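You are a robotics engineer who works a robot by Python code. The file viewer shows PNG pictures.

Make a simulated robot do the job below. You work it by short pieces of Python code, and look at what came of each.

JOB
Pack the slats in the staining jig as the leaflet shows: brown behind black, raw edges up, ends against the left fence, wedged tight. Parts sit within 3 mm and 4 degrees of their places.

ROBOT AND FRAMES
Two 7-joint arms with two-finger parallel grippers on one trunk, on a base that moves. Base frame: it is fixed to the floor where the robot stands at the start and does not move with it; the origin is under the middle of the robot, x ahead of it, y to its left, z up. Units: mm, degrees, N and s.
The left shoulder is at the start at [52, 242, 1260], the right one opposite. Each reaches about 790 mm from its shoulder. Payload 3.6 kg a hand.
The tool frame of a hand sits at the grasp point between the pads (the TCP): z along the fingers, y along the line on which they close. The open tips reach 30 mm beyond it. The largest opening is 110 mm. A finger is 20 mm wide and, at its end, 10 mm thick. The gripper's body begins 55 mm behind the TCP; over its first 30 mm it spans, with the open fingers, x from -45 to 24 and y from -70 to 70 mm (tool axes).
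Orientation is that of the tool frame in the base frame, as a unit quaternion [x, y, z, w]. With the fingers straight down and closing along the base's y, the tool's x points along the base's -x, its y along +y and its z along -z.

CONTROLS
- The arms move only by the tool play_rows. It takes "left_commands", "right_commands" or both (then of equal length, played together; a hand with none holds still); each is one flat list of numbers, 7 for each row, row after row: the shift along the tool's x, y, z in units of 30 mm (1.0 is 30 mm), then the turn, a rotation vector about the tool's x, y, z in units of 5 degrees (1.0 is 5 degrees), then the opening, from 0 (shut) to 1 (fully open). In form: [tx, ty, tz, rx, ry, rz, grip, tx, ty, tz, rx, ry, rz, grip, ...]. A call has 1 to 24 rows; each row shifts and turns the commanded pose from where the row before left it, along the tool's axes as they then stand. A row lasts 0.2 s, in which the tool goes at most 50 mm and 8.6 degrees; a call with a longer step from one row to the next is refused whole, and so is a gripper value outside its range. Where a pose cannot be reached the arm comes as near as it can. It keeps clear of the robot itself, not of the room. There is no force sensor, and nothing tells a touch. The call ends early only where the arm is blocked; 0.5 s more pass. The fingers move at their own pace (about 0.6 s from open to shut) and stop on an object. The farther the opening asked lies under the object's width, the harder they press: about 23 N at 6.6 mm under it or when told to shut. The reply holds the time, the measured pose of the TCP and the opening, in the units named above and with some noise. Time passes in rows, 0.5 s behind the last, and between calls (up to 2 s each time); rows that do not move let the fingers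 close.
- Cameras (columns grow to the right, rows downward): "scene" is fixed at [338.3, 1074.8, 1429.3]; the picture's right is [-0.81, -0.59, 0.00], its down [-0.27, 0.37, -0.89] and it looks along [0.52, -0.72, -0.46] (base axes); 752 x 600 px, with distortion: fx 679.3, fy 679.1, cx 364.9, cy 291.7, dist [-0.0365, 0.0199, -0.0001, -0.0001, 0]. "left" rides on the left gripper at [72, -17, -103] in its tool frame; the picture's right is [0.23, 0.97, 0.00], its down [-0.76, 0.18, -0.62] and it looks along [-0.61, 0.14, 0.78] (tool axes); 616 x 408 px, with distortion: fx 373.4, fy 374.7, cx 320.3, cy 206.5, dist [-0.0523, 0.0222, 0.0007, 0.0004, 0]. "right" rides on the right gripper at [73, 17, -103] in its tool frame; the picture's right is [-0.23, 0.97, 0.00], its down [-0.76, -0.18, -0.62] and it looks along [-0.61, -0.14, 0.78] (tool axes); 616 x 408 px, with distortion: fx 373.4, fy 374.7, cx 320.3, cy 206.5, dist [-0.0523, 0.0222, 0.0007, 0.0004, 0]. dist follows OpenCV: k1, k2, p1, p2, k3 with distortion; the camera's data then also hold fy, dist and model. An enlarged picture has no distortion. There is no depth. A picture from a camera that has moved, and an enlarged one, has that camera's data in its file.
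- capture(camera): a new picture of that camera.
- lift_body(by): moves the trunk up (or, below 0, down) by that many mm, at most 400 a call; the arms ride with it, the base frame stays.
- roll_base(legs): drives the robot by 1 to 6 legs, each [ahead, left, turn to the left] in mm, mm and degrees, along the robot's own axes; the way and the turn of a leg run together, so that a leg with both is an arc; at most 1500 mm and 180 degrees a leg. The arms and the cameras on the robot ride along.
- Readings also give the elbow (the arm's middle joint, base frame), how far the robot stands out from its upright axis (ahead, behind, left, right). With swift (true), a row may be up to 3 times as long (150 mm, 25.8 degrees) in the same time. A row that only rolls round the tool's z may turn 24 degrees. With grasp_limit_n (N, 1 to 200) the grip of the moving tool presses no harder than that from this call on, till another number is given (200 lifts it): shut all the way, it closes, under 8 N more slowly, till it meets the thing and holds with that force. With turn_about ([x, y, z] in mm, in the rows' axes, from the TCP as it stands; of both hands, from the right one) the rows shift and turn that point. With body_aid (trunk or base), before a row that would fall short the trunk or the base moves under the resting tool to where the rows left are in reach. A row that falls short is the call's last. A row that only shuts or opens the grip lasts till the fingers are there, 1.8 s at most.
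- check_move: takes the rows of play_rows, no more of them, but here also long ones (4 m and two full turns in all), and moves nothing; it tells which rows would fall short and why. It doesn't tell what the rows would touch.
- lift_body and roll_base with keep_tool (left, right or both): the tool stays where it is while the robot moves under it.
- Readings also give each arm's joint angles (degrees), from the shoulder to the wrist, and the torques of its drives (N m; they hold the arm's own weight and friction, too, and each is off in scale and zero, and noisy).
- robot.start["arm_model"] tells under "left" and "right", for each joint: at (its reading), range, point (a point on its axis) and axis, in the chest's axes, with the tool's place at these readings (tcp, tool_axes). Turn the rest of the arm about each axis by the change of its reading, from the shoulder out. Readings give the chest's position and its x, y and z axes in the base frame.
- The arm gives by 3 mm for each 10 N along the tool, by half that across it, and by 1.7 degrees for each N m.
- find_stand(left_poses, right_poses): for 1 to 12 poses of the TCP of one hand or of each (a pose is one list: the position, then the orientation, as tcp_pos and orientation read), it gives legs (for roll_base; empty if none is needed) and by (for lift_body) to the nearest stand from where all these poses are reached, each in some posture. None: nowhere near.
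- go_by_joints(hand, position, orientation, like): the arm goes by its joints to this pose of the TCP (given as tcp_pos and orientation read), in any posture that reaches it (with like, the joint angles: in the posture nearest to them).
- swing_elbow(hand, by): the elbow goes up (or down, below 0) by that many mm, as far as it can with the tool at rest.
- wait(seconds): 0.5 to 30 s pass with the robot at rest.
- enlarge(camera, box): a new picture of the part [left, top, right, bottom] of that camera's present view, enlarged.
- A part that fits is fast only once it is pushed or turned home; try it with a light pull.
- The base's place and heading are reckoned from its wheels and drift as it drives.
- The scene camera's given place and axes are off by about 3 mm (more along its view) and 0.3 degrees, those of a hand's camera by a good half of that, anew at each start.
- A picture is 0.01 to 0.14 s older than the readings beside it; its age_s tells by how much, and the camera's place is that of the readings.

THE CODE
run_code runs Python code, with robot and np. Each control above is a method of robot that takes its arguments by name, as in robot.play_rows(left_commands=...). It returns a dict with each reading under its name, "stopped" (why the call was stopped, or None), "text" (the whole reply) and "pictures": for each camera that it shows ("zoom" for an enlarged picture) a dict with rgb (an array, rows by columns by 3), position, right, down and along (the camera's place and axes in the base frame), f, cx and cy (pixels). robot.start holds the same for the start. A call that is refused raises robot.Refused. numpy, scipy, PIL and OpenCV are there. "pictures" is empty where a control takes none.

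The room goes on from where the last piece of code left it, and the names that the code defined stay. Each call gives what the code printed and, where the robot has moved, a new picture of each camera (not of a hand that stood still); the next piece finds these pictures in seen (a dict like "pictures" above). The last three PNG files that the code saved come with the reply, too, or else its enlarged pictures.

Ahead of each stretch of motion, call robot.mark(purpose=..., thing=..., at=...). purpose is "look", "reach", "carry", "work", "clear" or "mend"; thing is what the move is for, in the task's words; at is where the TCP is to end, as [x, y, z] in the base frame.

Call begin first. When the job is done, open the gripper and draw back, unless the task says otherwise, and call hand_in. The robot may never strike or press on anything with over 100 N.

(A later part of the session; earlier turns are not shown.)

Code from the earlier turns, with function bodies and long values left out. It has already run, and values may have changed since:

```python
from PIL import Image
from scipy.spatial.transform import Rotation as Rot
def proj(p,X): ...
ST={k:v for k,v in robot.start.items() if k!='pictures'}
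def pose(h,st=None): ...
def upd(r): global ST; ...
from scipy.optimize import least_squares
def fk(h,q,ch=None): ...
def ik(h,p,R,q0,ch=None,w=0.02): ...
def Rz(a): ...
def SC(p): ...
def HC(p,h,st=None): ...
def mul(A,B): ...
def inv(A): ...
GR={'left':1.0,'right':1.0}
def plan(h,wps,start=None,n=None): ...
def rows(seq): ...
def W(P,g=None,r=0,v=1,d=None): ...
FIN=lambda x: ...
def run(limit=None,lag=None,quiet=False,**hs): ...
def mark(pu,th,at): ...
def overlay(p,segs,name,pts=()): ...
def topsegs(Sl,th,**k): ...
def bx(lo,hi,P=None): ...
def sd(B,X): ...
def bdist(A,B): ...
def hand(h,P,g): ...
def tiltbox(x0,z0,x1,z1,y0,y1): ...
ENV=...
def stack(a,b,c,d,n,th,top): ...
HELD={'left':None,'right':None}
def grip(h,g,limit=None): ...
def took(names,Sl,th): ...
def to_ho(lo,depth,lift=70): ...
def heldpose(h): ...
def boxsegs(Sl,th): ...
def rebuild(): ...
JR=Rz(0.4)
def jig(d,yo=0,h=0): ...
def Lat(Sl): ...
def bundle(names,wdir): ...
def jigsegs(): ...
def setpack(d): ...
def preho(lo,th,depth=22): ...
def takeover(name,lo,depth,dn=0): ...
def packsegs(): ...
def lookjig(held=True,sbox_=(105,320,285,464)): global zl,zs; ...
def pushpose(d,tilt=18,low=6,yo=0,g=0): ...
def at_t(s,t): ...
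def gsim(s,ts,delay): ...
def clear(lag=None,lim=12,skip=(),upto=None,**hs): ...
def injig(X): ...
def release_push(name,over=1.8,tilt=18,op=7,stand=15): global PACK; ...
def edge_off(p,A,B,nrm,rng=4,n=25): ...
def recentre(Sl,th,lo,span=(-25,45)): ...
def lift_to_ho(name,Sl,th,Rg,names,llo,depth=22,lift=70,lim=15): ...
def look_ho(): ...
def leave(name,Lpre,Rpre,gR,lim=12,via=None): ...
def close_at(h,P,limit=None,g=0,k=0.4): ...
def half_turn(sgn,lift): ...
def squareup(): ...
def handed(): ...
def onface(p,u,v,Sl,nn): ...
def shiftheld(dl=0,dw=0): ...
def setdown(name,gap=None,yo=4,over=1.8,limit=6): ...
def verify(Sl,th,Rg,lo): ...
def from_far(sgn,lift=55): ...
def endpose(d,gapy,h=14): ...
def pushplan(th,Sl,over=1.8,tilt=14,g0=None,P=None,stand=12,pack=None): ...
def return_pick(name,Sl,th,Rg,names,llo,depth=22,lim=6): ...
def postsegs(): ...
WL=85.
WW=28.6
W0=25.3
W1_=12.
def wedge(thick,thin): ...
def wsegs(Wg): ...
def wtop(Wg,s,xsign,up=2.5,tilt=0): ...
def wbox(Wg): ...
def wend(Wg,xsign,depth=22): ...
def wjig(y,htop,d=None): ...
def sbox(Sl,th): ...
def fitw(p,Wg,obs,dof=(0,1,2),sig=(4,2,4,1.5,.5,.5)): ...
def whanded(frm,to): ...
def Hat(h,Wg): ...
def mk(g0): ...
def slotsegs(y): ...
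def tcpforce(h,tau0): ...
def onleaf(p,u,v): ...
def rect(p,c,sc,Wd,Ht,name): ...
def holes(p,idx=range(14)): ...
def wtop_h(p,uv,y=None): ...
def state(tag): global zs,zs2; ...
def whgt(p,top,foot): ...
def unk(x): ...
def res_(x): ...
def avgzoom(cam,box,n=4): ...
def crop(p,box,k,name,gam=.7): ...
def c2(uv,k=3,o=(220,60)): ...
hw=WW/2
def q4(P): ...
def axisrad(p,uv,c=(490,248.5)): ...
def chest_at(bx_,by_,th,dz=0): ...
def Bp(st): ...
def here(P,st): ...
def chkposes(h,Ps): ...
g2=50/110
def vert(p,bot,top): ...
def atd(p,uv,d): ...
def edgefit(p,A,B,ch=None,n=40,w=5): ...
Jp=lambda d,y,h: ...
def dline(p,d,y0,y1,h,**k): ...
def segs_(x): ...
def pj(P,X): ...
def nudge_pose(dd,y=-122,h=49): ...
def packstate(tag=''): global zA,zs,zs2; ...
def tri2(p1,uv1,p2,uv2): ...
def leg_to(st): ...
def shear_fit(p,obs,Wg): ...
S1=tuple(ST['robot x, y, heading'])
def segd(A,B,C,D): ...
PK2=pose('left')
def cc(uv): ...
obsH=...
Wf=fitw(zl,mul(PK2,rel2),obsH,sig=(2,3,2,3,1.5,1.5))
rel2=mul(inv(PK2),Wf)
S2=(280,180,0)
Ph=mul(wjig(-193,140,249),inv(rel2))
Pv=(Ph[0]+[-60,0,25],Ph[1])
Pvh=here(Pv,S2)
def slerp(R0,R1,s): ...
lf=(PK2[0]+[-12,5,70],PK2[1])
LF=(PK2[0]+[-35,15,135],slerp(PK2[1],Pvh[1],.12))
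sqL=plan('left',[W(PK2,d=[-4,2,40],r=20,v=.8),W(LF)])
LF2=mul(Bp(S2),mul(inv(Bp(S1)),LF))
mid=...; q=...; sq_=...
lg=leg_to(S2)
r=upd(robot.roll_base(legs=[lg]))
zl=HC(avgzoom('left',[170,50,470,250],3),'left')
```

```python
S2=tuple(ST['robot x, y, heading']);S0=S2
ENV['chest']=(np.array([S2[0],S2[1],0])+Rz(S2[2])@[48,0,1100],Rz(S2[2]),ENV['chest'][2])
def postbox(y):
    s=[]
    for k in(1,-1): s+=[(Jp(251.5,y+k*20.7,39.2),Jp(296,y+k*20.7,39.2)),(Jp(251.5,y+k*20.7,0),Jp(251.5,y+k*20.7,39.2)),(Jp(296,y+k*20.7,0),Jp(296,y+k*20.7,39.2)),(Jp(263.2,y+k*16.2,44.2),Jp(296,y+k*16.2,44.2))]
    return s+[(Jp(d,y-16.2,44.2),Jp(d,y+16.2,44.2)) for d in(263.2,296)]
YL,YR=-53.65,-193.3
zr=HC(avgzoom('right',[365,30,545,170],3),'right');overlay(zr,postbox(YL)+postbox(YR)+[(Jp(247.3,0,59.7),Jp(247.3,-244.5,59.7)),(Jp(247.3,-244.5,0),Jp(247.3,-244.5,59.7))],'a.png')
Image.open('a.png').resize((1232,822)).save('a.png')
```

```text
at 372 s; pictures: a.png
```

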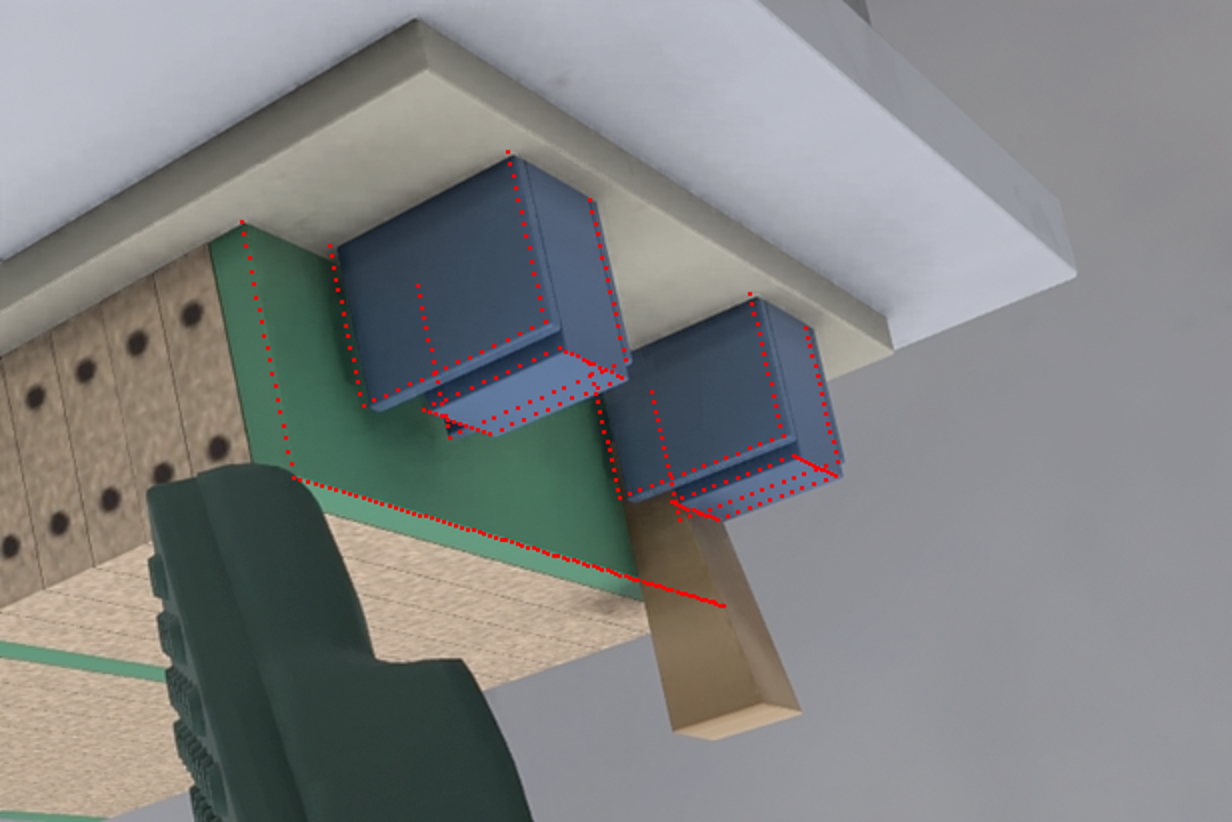

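```python
Ph=mul(wjig(YR,141,252.5),inv(rel2));Pv=(Ph[0]+[-45,8,22],Ph[1]);PN=pose('left')
mid=(np.array([690,690,1010.]),slerp(PN[1],Pv[1],.48))
sq_=plan('left',[W(mid,r=90),W(Pv,r=30),W(Ph,v=.5)])
m=clear(left=sq_,lim=35);c=robot.check_move(left_commands=rows(sq_[:25]))['text'];print(c)
if m>3.5 and c=='every row is in reach':
    mark('carry','wedge',Ph[0]);run(left=sq_)
    zr=HC(avgzoom('right',[385,45,515,165],3),'right');Image.fromarray(zr['rgb']).resize((1232,822),Image.BICUBIC).save('a.png')
    zs=SC(avgzoom('scene',[310,320,440,424],3));Image.fromarray((255*(zs['rgb']/255.)**.7).astype(np.uint8)).resize((1504,1198),Image.BICUBIC).save('b.png')
```

```text
rows 20 near: {'l.load/pack': (4.9, 22.0), 'l.load/postR': (11.9, 22.0), 'l.load/wedge1': (34.1, 14.0)}
every row is in reach
left 20 rows [757.9 441.6 957.5] err [ 0.9 -0.5 -1.8] ang 0.33 gap 28.1 q [60, 60, -100, 124, -2, -79, -53] elb [478, 681, 1150]
at 377 s; pictures: scene, left, a.png, b.png
```

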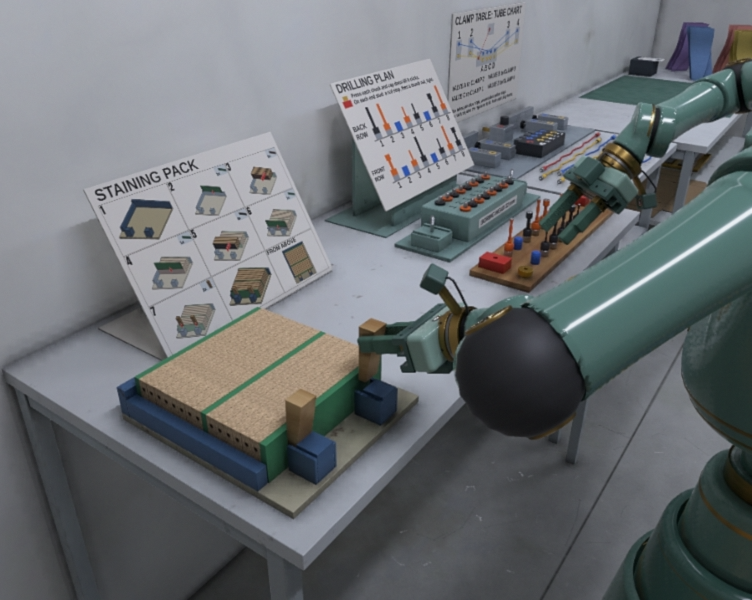

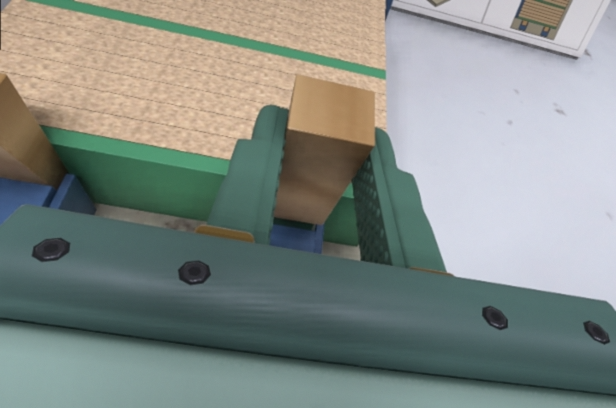

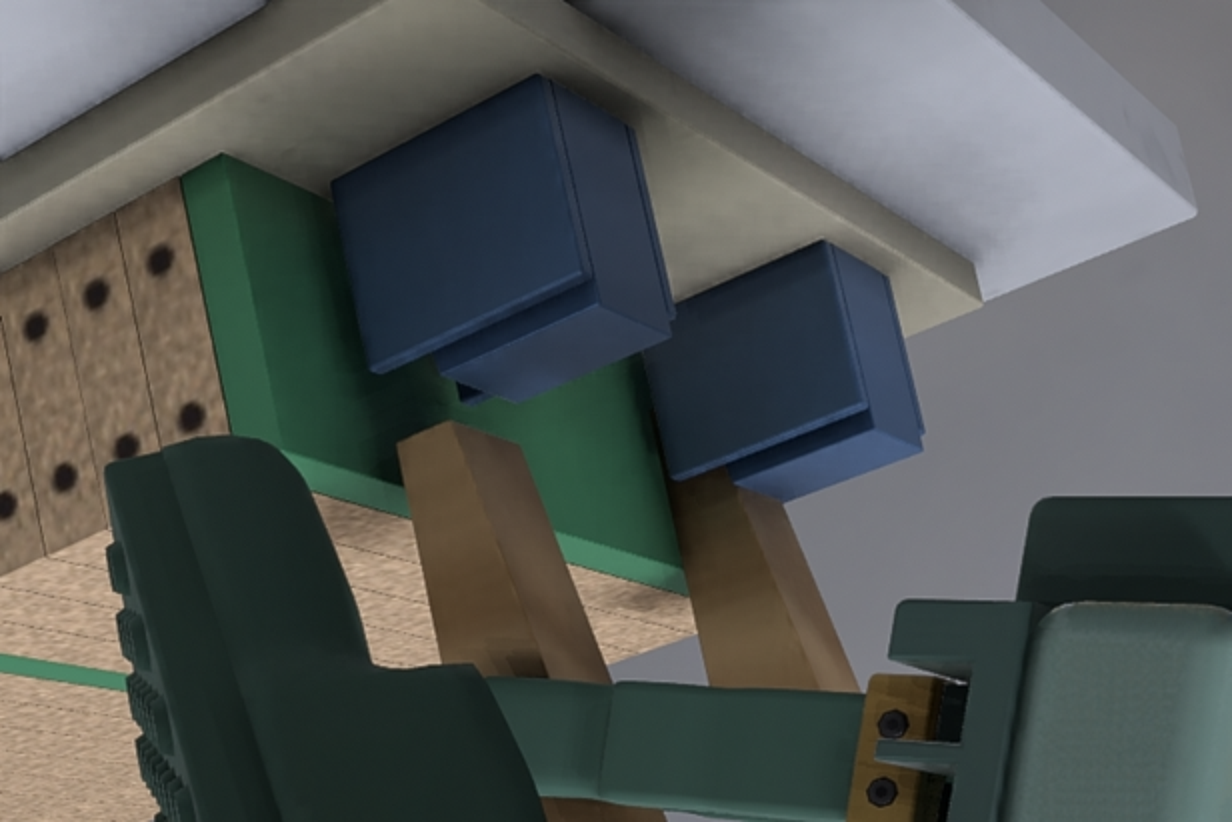

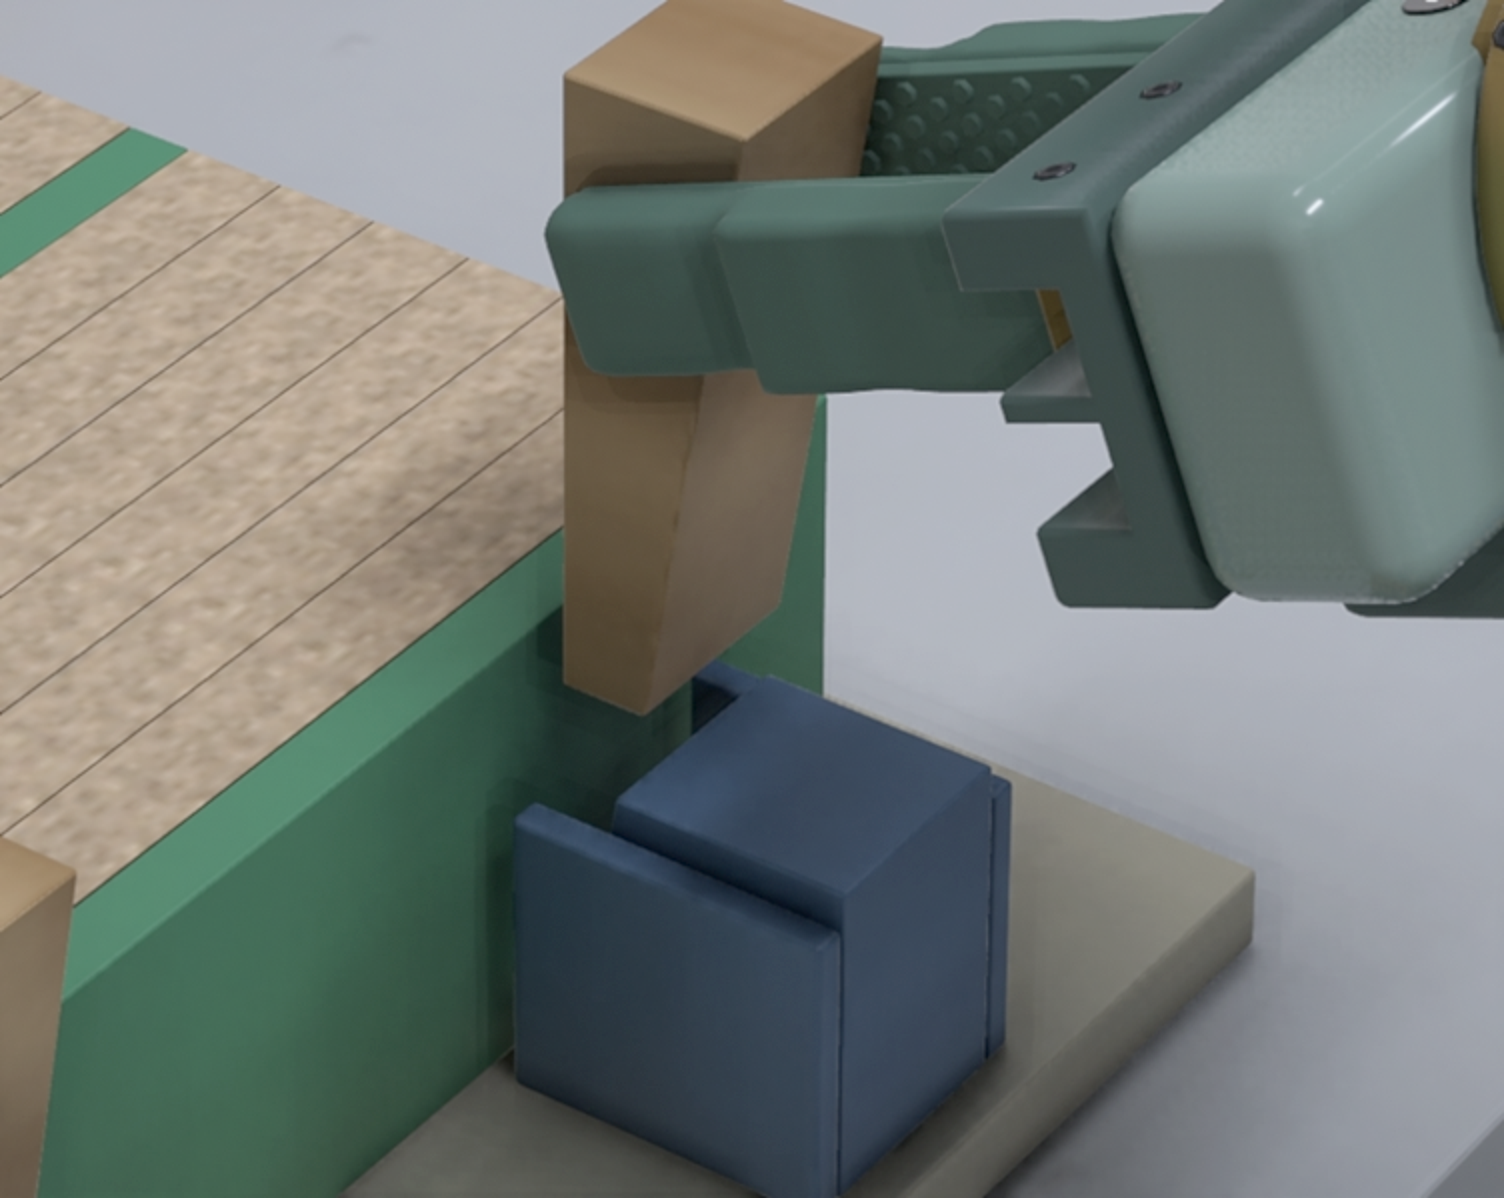

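```python
def local(p,pairs):
    "shift the principal point so that known jig points fall on their pixels"
    d=np.array([np.array(uv)-proj(p,X)[0] for X,uv in pairs]);q=dict(p);q['cx']=p['cx']+d[:,0].mean();q['cy']=p['cy']+d[:,1].mean();print('shift',d.mean(0).round(1),'spread',d.std(0).round(1));return q
h2=lambda u,v:(u/2,v/2)
Pc_=lambda d,k,y=YR:Jp(d,y+k*16.0,44.2)
zsL=local(zs,[(Pc_(263.2,1),h2(616,802)),(Pc_(263.2,-1),h2(768,677)),(Pc_(296,1),h2(843,899)),(Pc_(296,-1),h2(990,770))])
zrL=local(zr,[(Pc_(263.2,-1),h2(439,371)),(Pc_(263.2,1),h2(516,404)),(Pc_(296,-1),h2(598,304)),(Pc_(296,1),h2(669,336))])
def fitw2(views,Wg):
    P_=lambda x:(Wg[0]+x[:3],Rot.from_rotvec(np.radians(x[3:])).as_matrix()@Wg[1])
    def f(x):
        P=P_(x);return np.concatenate([proj(p,P[0]+P[1]@np.array(c))[0]-uv for p,obs in views for c,uv in obs]+[x/np.array([10,10,10,3,3,3])])
    s=least_squares(f,np.zeros(6));print('fit',s.x.round(2),'rms',np.sqrt(np.mean(s.fun[:-6]**2)).round(2));return P_(s.x)
oS=[((-hw,-WL,0),h2(565,683)),((-hw,-WL,W1_),h2(644,716)),((hw,-WL,W1_),h2(780,604)),((-hw,0,0),h2(565,75)),((-hw,0,W0),h2(746,141)),((hw,0,W0),h2(882,40))]
oR=[((hw,-WL,0),h2(397,444)),((hw,-WL,W1_),h2(449,421)),((-hw,-WL,W1_),h2(521,445))]
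Wt=fitw2([(zsL,oS),(zrL,oR)],heldpose('left'))
print('top',injig(Wt[0]).round(1),'tip',injig(Wt[0]+Wt[1]@[0,-WL,0]).round(1),'rot',Rot.from_matrix(Wt[1]@wjig(0,0)[1].T).as_rotvec(degrees=True).round(2))
zl=HC(avgzoom('left',[230,170,380,270],3),'left');Image.fromarray((255*(zl['rgb']/255.)**.6).astype(np.uint8)).save('a.png')
```

```text
shift [1.1 1.4] spread [0.7 0.5]
shift [5.4 1.2] spread [0.6 1. ]
fit [-1.3 -2.5  0.2  0.1 -0.3  0.1] rms 0.79
top [-252.9 -196.1  139.5] tip [-252.3 -196.2   54.5] rot [-0.1 -0.4  0.3]
at 377 s; pictures: a.png
```

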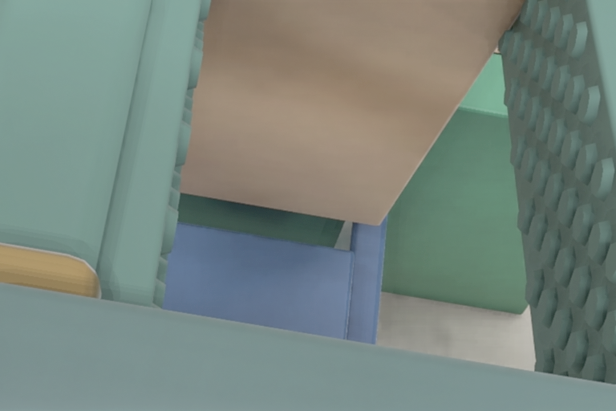

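```python
PN=pose('left');rel2=mul(inv(PN),Wt);HELD['left']=(rel2,'w',WW)
P1=mul(wjig(YR+0.5,132.5,249.3),inv(rel2));print(P1[0]-PN[0])
mark('carry','wedge',P1[0]);run(left=plan('left',[W(P1,v=.1)]))
def look2():
    global zr,zs
    zr=HC(avgzoom('right',[385,45,515,165],2),'right',);zs=SC(avgzoom('scene',[310,320,440,424],2))
look2()
def keep(p,pL):
    q=dict(pL);q['rgb']=p['rgb'];return q
overlay(keep(zr,zrL),wsegs(heldpose('left')),'a.png');overlay(keep(zs,zsL),wsegs(heldpose('left')),'b.png')
Image.open('a.png').crop((120,100,360,350)).resize((960,1000),Image.BICUBIC).save('a.png');Image.open('b.png').crop((220,230,520,480)).resize((1200,1000),Image.BICUBIC).save('b.png')
print('tip',injig(heldpose('left')[0]+heldpose('left')[1]@[0,-WL,0]).round(1))
zl=HC(avgzoom('left',[230,170,380,270],2),'left');Image.fromarray((255*(zl['rgb']/255.)**.6).astype(np.uint8)).save('c.png')
```

```text
[ 3.5  3.5 -6.7]
left 2 rows [761.1 444.5 951.9] err [-0.3 -0.6  1.1] ang 0.42 gap 28.1 q [60, 60, -100, 122, -3, -77, -53] elb [478, 681, 1150]
tip [-249.4 -193.5   48.7]
at 378 s; pictures: scene, left, a.png, b.png, c.png
```

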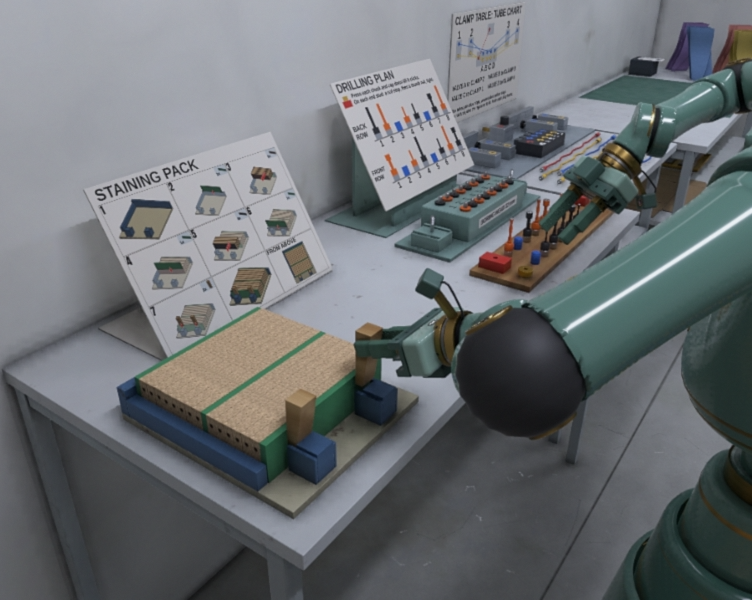

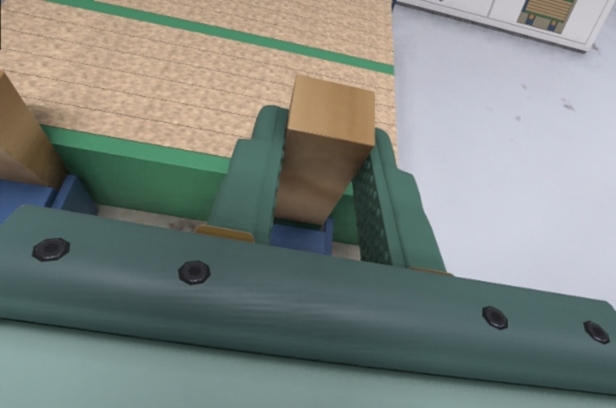

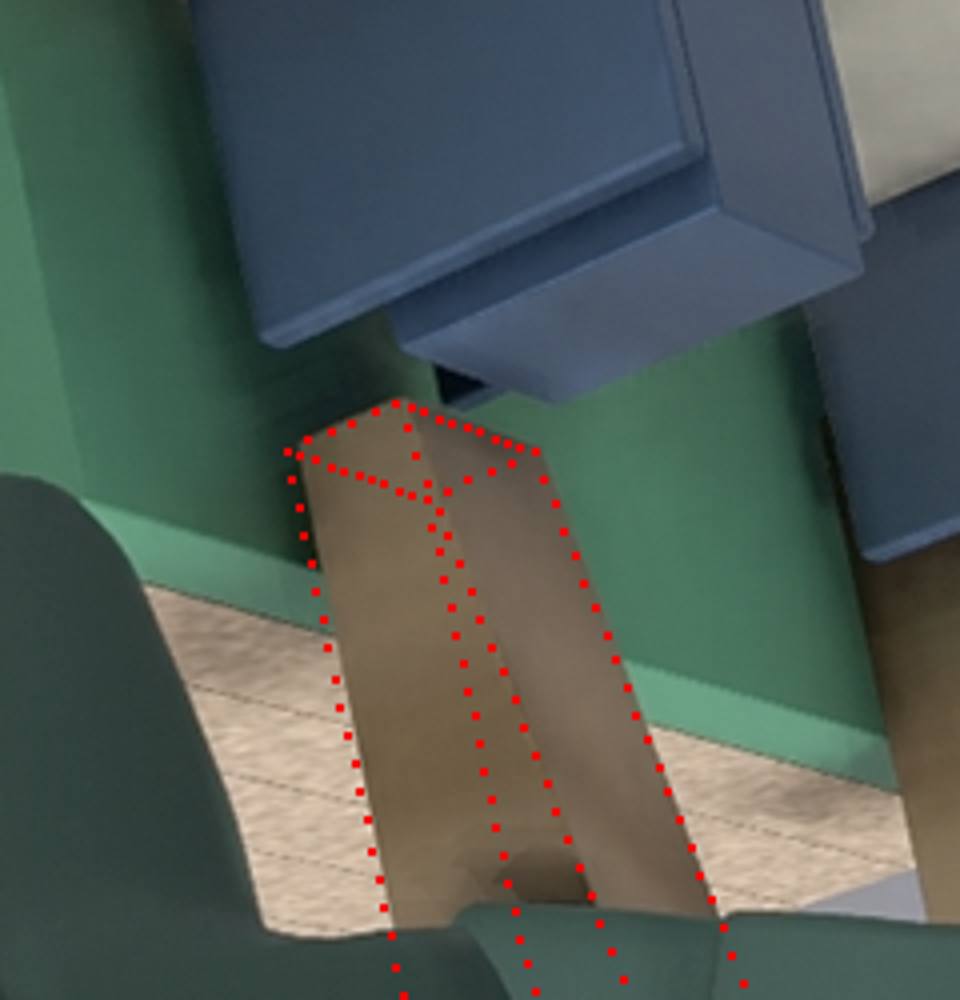

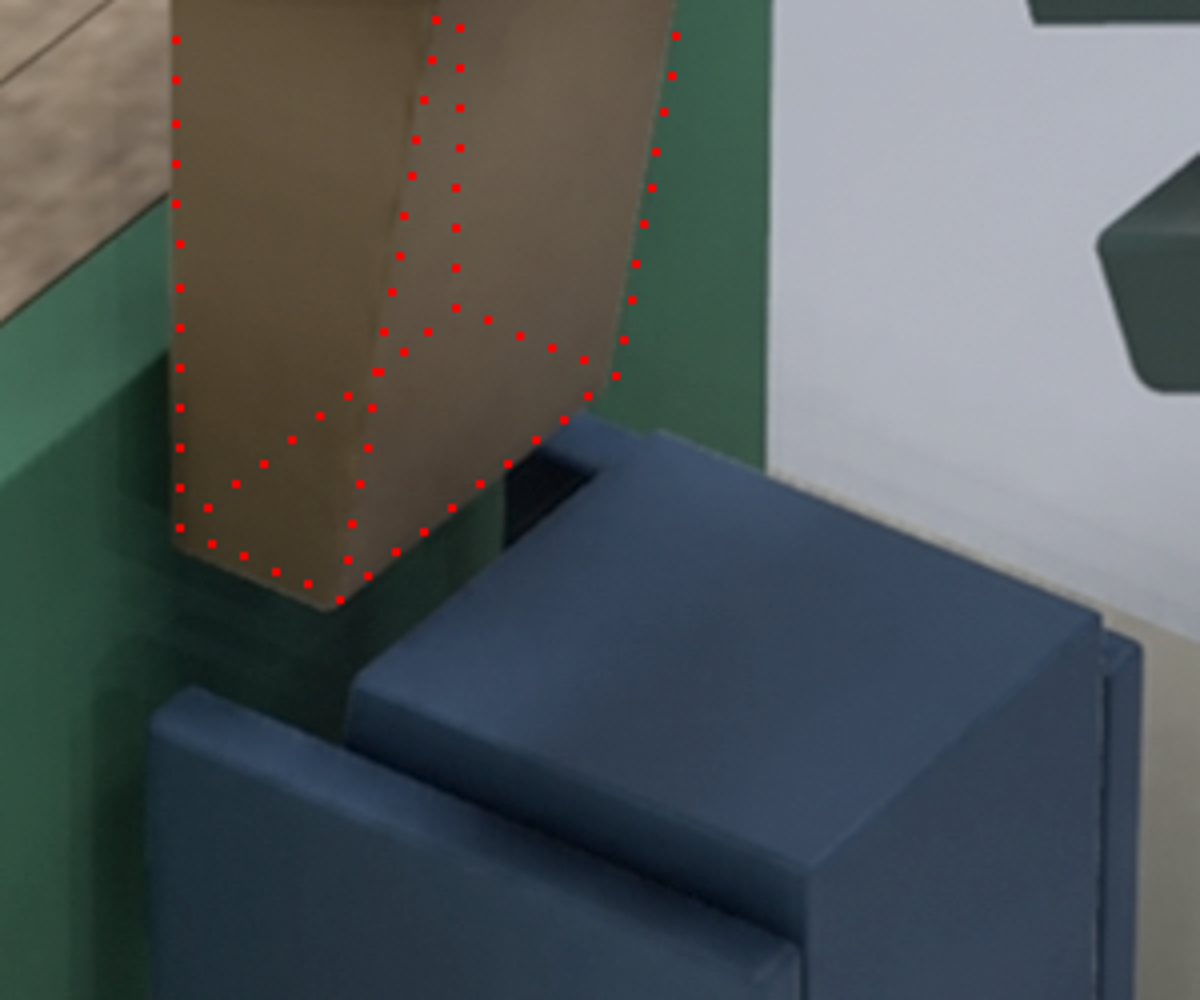

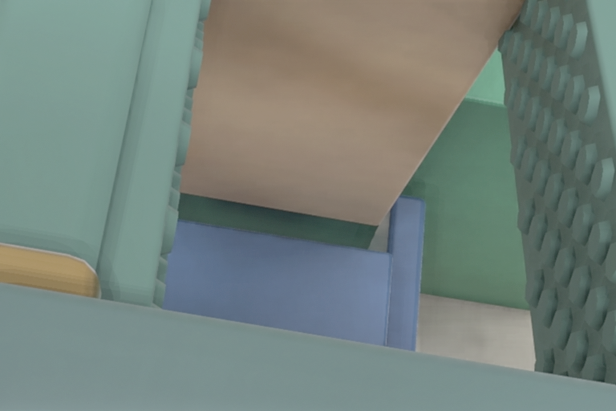

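```python
P2=mul(wjig(YR-0.3,103.0,247.5),inv(rel2));Pm=mul(wjig(YR-0.3,121,249.0),inv(rel2))
mark('carry','wedge',P2[0]);run(left=plan('left',[W(Pm,r=3,v=.2),W(P2,v=.2)]))
packstate('w2 in');look2()
print('top',injig(heldpose('left')[0]).round(1))
Image.fromarray((255*(zs['rgb']/255.)**.7).astype(np.uint8)).resize((1504,1198),Image.BICUBIC).save('b.png')
Image.fromarray(zr['rgb']).resize((1232,822),Image.BICUBIC).save('a.png')
zl=HC(avgzoom('left',[230,140,380,240],2),'left');Image.fromarray((255*(zl['rgb']/255.)**.6).astype(np.uint8)).save('c.png')
```

```text
left 4 rows [763.1 445.6 923.2] err [-0.1  1.3  1.9] ang 0.28 gap 28.1 q [57, 58, -100, 117, -6, -76, -50] elb [481, 674, 1137]
w2 in holes moved [1.61 1.67 1.68 1.68 1.7  1.75 1.78 1.78 1.77 1.79 1.78 1.76 1.77 1.76]
top L [247.31 247.21   0.02] top R [247.17 247.36   0.59] foot L [246.9  247.01   0.05] foot R [247.05 246.95   0.15] 
top [-247.5 -192.2  104.9]
at 379 s; pictures: scene, left, b.png, a.png, c.png
```

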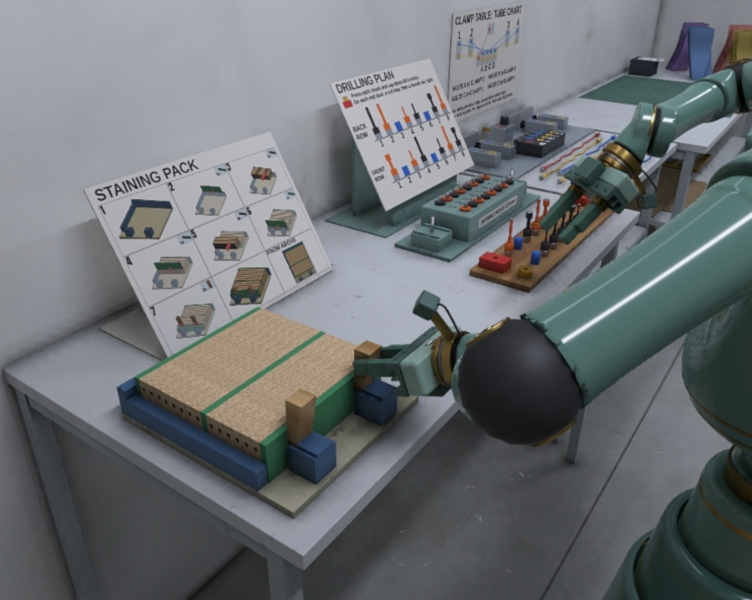

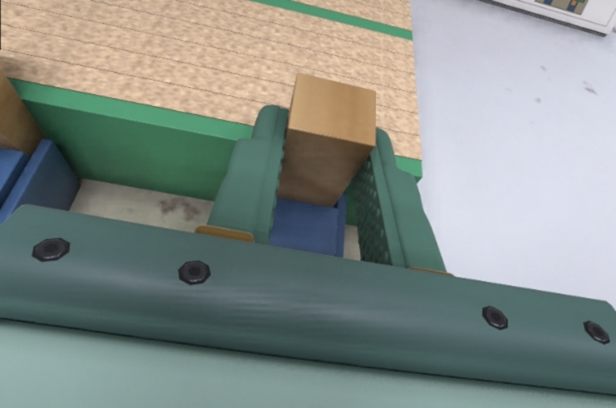

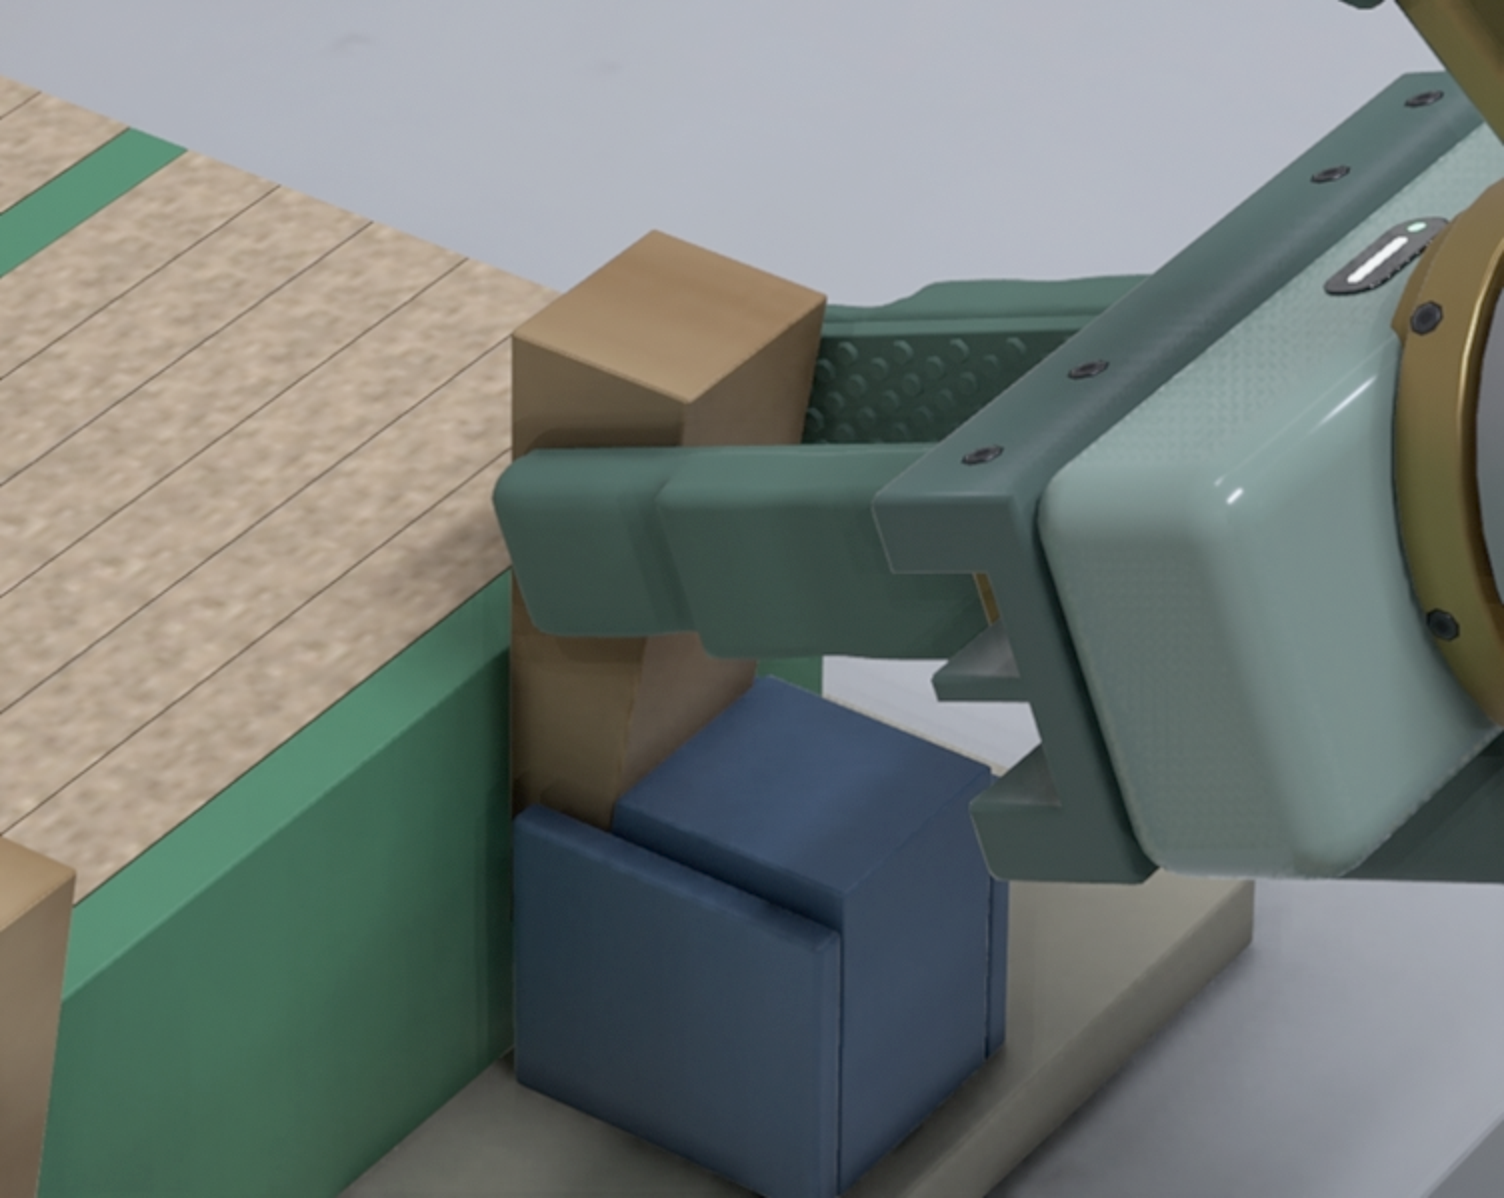

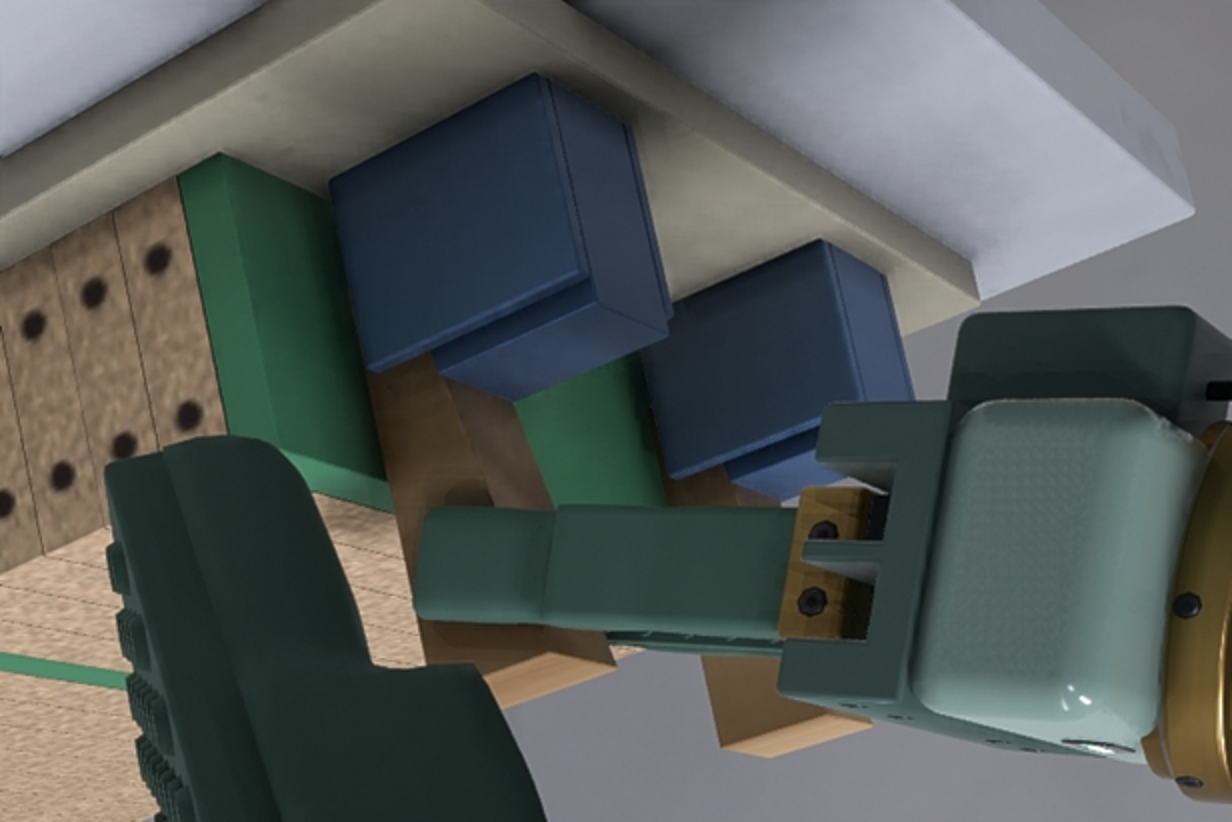

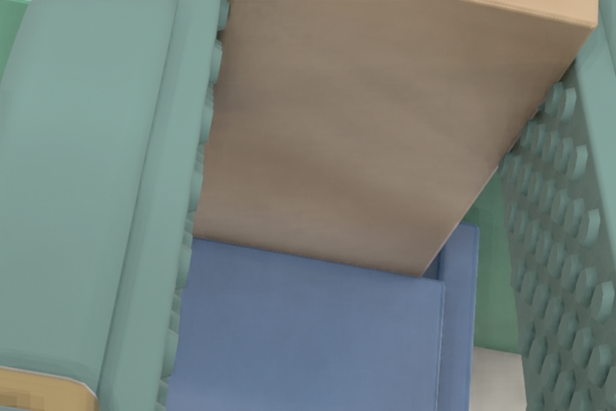

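```python
PN=pose('left');WG2=heldpose('left');ENV['wedge2']=wbox(WG2);HELD['left']=None
ENV['wedge1']=wbox((Jp(247.2,-53.8,103.6),wjig(0,0)[1]))
OFF=np.array([-1.3,-2.5,0.2])
def tipedge(P,y=0): return injig(P[0]+P[1]@np.array([-10,y,30.])+OFF)
print('tip edge now',tipedge(PN).round(1),Rot.from_matrix(PN[1]).as_euler('xyz',degrees=True).round(1),PN[1][:,1].round(3))
zt_=JR@np.array([np.cos(np.radians(25)),0,-np.sin(np.radians(25))]);yt_=-JR[:,1];Rp=np.stack([np.cross(yt_,zt_),yt_,zt_],1)
def press_pose(h,d=255,y=-123.05): return (Jp(d,y,h)-OFF-Rp@np.array([-10,0,30.]),Rp)
HP=press_pose(109)
sq_=[PN+(0,)]+plan('left',[W((PN[0]+[-2,10,30],PN[1]),g=.9,r=10,v=.5),W(press_pose(119,y=-160),g=1,r=10,v=.7),W(press_pose(118),g=1,r=5,v=.6),W(HP,g=1,v=.25)],start=PN+(g2,))
GR['left']=g2;clear(left=sq_[1:],lim=15);GR['left']=0
print([tipedge(s[:2]).round().tolist() for s in sq_]);print(robot.check_move(left_commands=rows(sq_))['text'])
```

```text
tip edge now [-257.2 -191.6   71. ] [-178.7  -68.1   -0.9] [ 0. -1. -0.]
rows 5 near: {'l.tip+1/wedge2': (-0.8, 2.5), 'l.fing+1/wedge2': (5.4, 2.0), 'l.tip-1/wedge1': (5.7, 7.0), 'l.tip+1/pack': (13.0, 0.0), 'l.tip-1/pack': (13.3, 0.0), 'l.tip-1/wedge2': (13.6, 0.0), 'l.fing-1/wedge2': (13.7, 0.0)}
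[[-257.0, -192.0, 71.0], [-257.0, -192.0, 71.0], [-258.0, -187.0, 85.0], [-258.0, -176.0, 105.0], [-255.0, -153.0, 119.0], [-255.0, -128.0, 118.0], [-255.0, -123.0, 109.0]]
every row is in reach
at 379 s; pictures: scene
```

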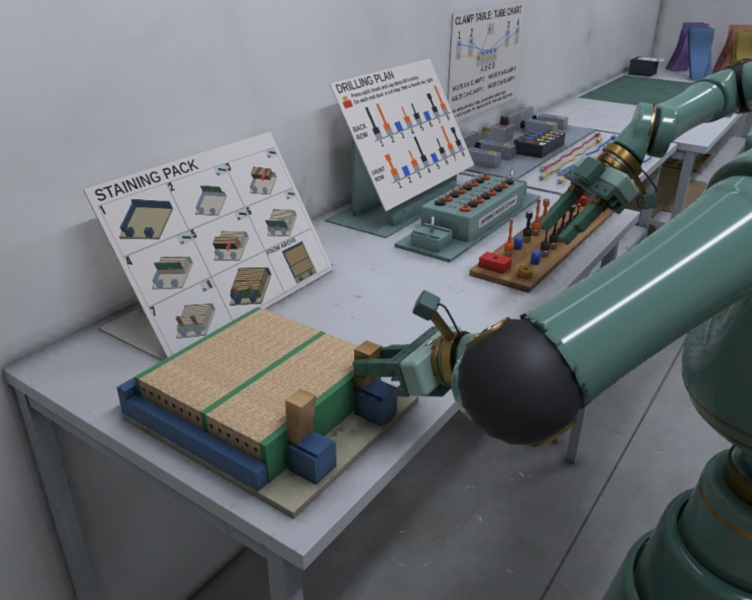

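```python
sq_=[PN+(0,)]+plan('left',[W((PN[0]+[-2,5,40],PN[1]),g=1,r=10,v=.55),W(press_pose(122,y=-160),g=1,r=10,v=.7),W(press_pose(120),g=1,r=5,v=.55),W(HP,g=1,v=.25)],start=PN+(.7,))
GR['left']=.7;m=clear(left=sq_[1:],lim=15);GR['left']=0
if m>4.5:
    mark('reach','wedges',HP[0]);run(left=sq_)
    print(tipedge(pose('left')).round(1))
    zs=SC(avgzoom('scene',[260,325,420,453],3));Image.fromarray((255*(zs['rgb']/255.)**.7).astype(np.uint8)).resize((1504,1198),Image.BICUBIC).save('b.png')
    zr=HC(avgzoom('right',[400,90,530,177],2),'right');Image.fromarray(zr['rgb']).resize((1232,822),Image.BICUBIC).save('a.png')
```

```text
rows 6 near: {'l.tip+1/wedge2': (4.4, 8.0), 'l.tip-1/wedge1': (5.7, 8.0), 'l.tip+1/pack': (12.9, 0.0), 'l.tip-1/pack': (13.4, 0.0)}
at 379 s; pictures: none, as the robot has not moved
```

```python
mark('reach','wedges',HP[0]);run(left=sq_)
print(tipedge(pose('left')).round(1))
zs=SC(avgzoom('scene',[260,325,420,453],3));Image.fromarray((255*(zs['rgb']/255.)**.7).astype(np.uint8)).resize((1504,1198),Image.BICUBIC).save('b.png')
zr=HC(avgzoom('right',[400,90,530,177],2),'right');Image.fromarray(zr['rgb']).resize((1232,822),Image.BICUBIC).save('a.png')
```

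```text
left 7 rows [765.4 512.7 961.5] err [-0.6 -1.6 -1. ] ang 0.43 gap 109.3 q [62, 71, -99, 121, -4, -61, -58] elb [437, 710, 1188]
[-255.6 -124.6  108. ]
at 381 s; pictures: scene, left, b.png, a.png
```

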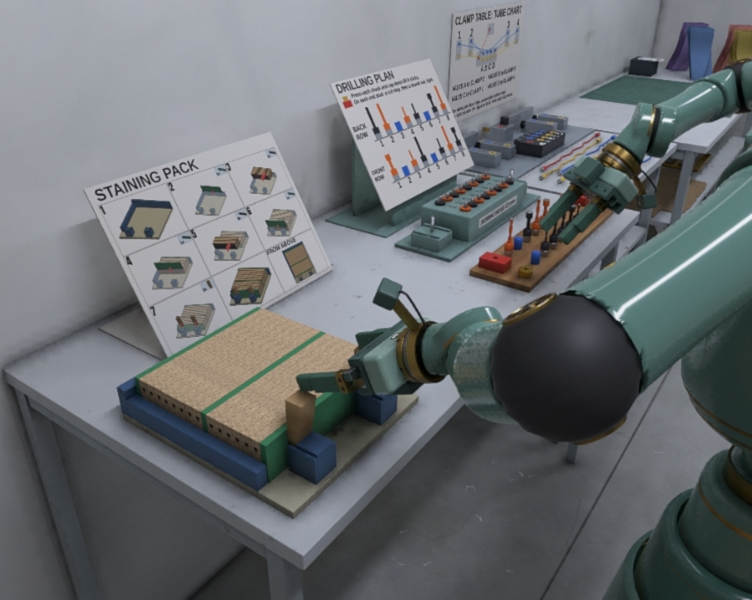

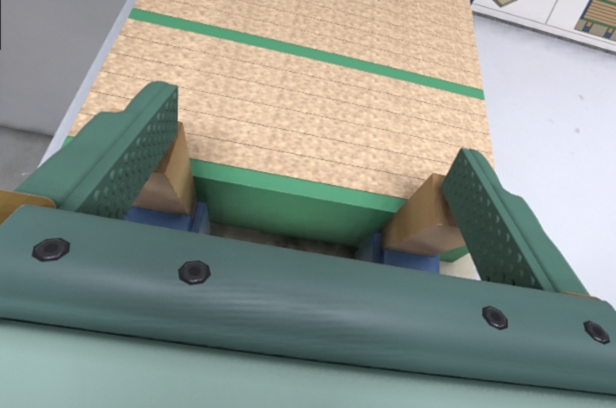

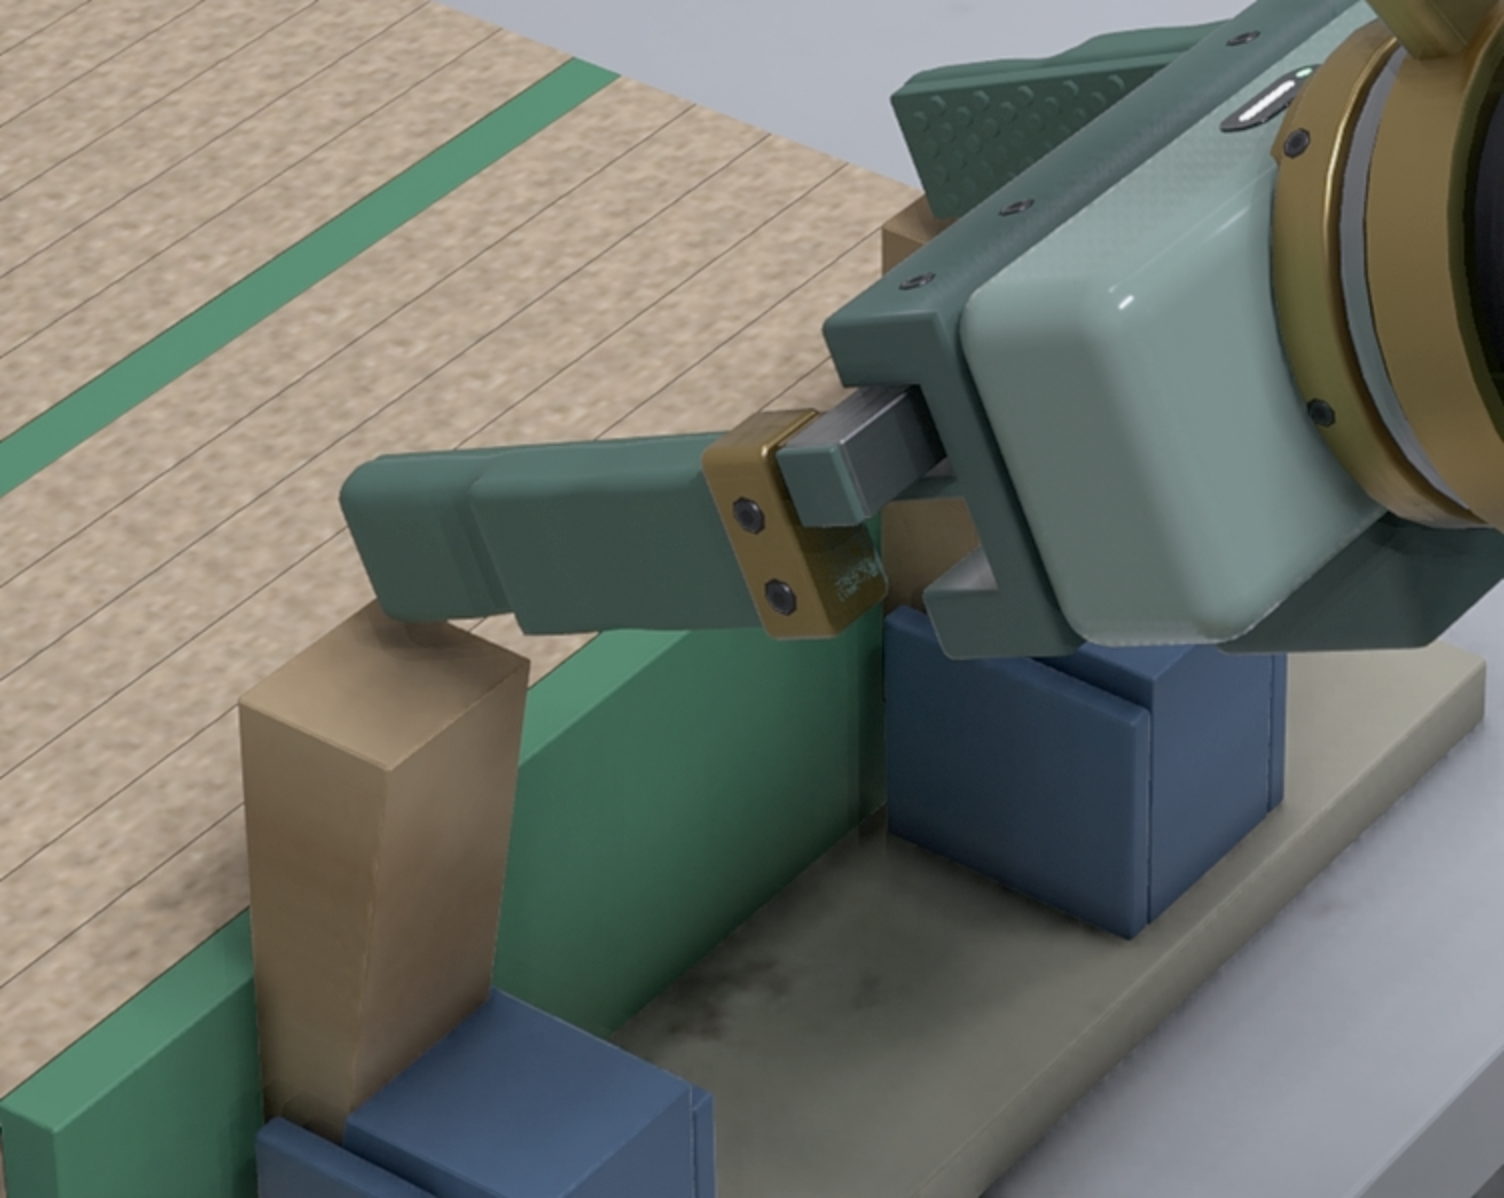

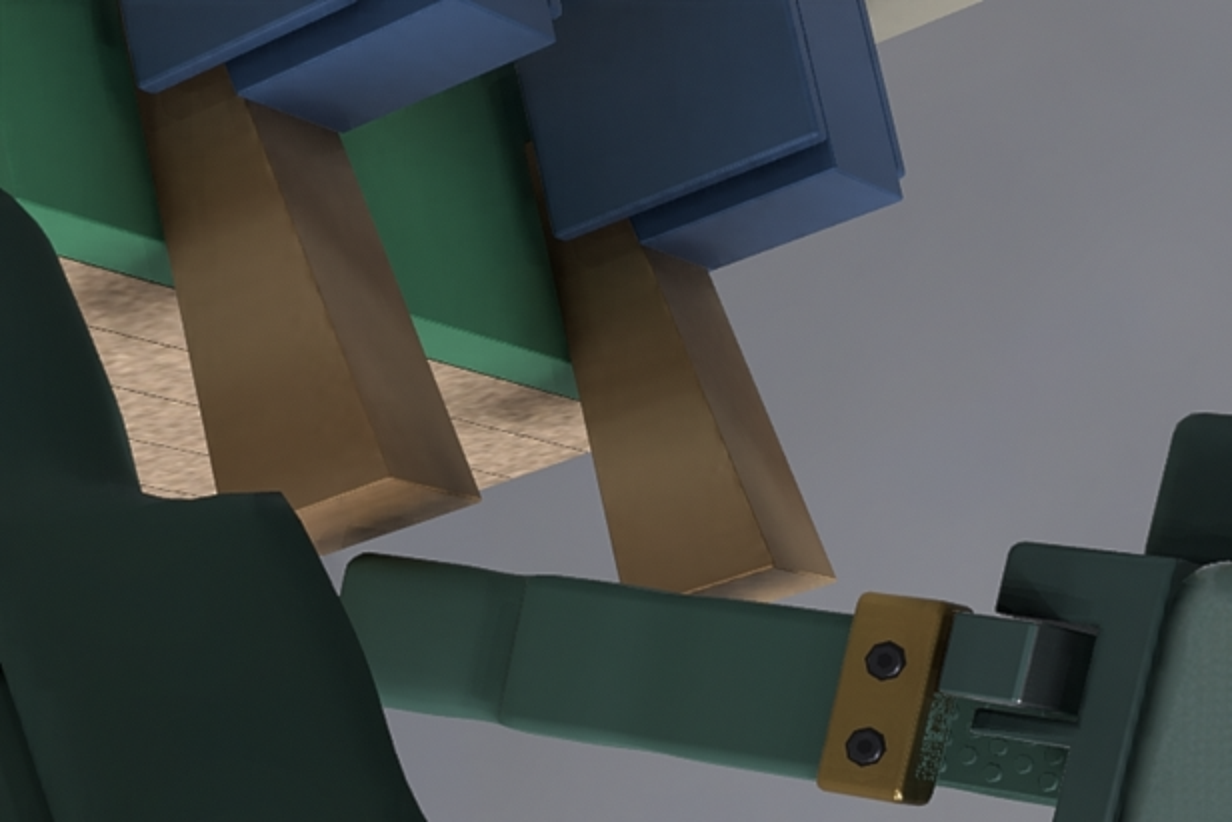

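```python
print('w1 scene',whgt(zs,h2(387,769),h2(355,1103)),whgt(zs,h2(529,661),h2(489,996)))
print('w2 right',whgt(zr,h2(389,477),h2(247,99)),whgt(zr,h2(481,499),h2(339,131)))
print('w1 right',whgt(zr,h2(771,567),h2(647,250)),whgt(zr,h2(836,577),h2(708,269)))
za_=HC(avgzoom('left',[110,70,260,240],2),'left');zb_=HC(avgzoom('left',[360,125,510,275],2),'left')
Image.fromarray((255*(za_['rgb']/255.)**.7).astype(np.uint8)).save('a.png');Image.fromarray((255*(zb_['rgb']/255.)**.7).astype(np.uint8)).save('b.png')
```

```text
w1 scene (array([-262.3,  -40.8,   44.2]), array([-271.3,  -40.8,  102.8])) (array([-262.9,  -67.8,   44.2]), array([-272.4,  -67.8,  103.9]))
w2 right (array([-262.5, -201.9,   44.2]), array([-271. , -201.9,  102.6])) (array([-263. , -174.8,   44.2]), array([-271.8, -174.8,  103.4]))
w1 right (array([-262.1,  -59.3,   44.2]), array([-270.3,  -59.3,  103.2])) (array([-263. ,  -34.5,   44.2]), array([-272.2,  -34.5,  103.5]))
at 381 s; pictures: a.png, b.png
```

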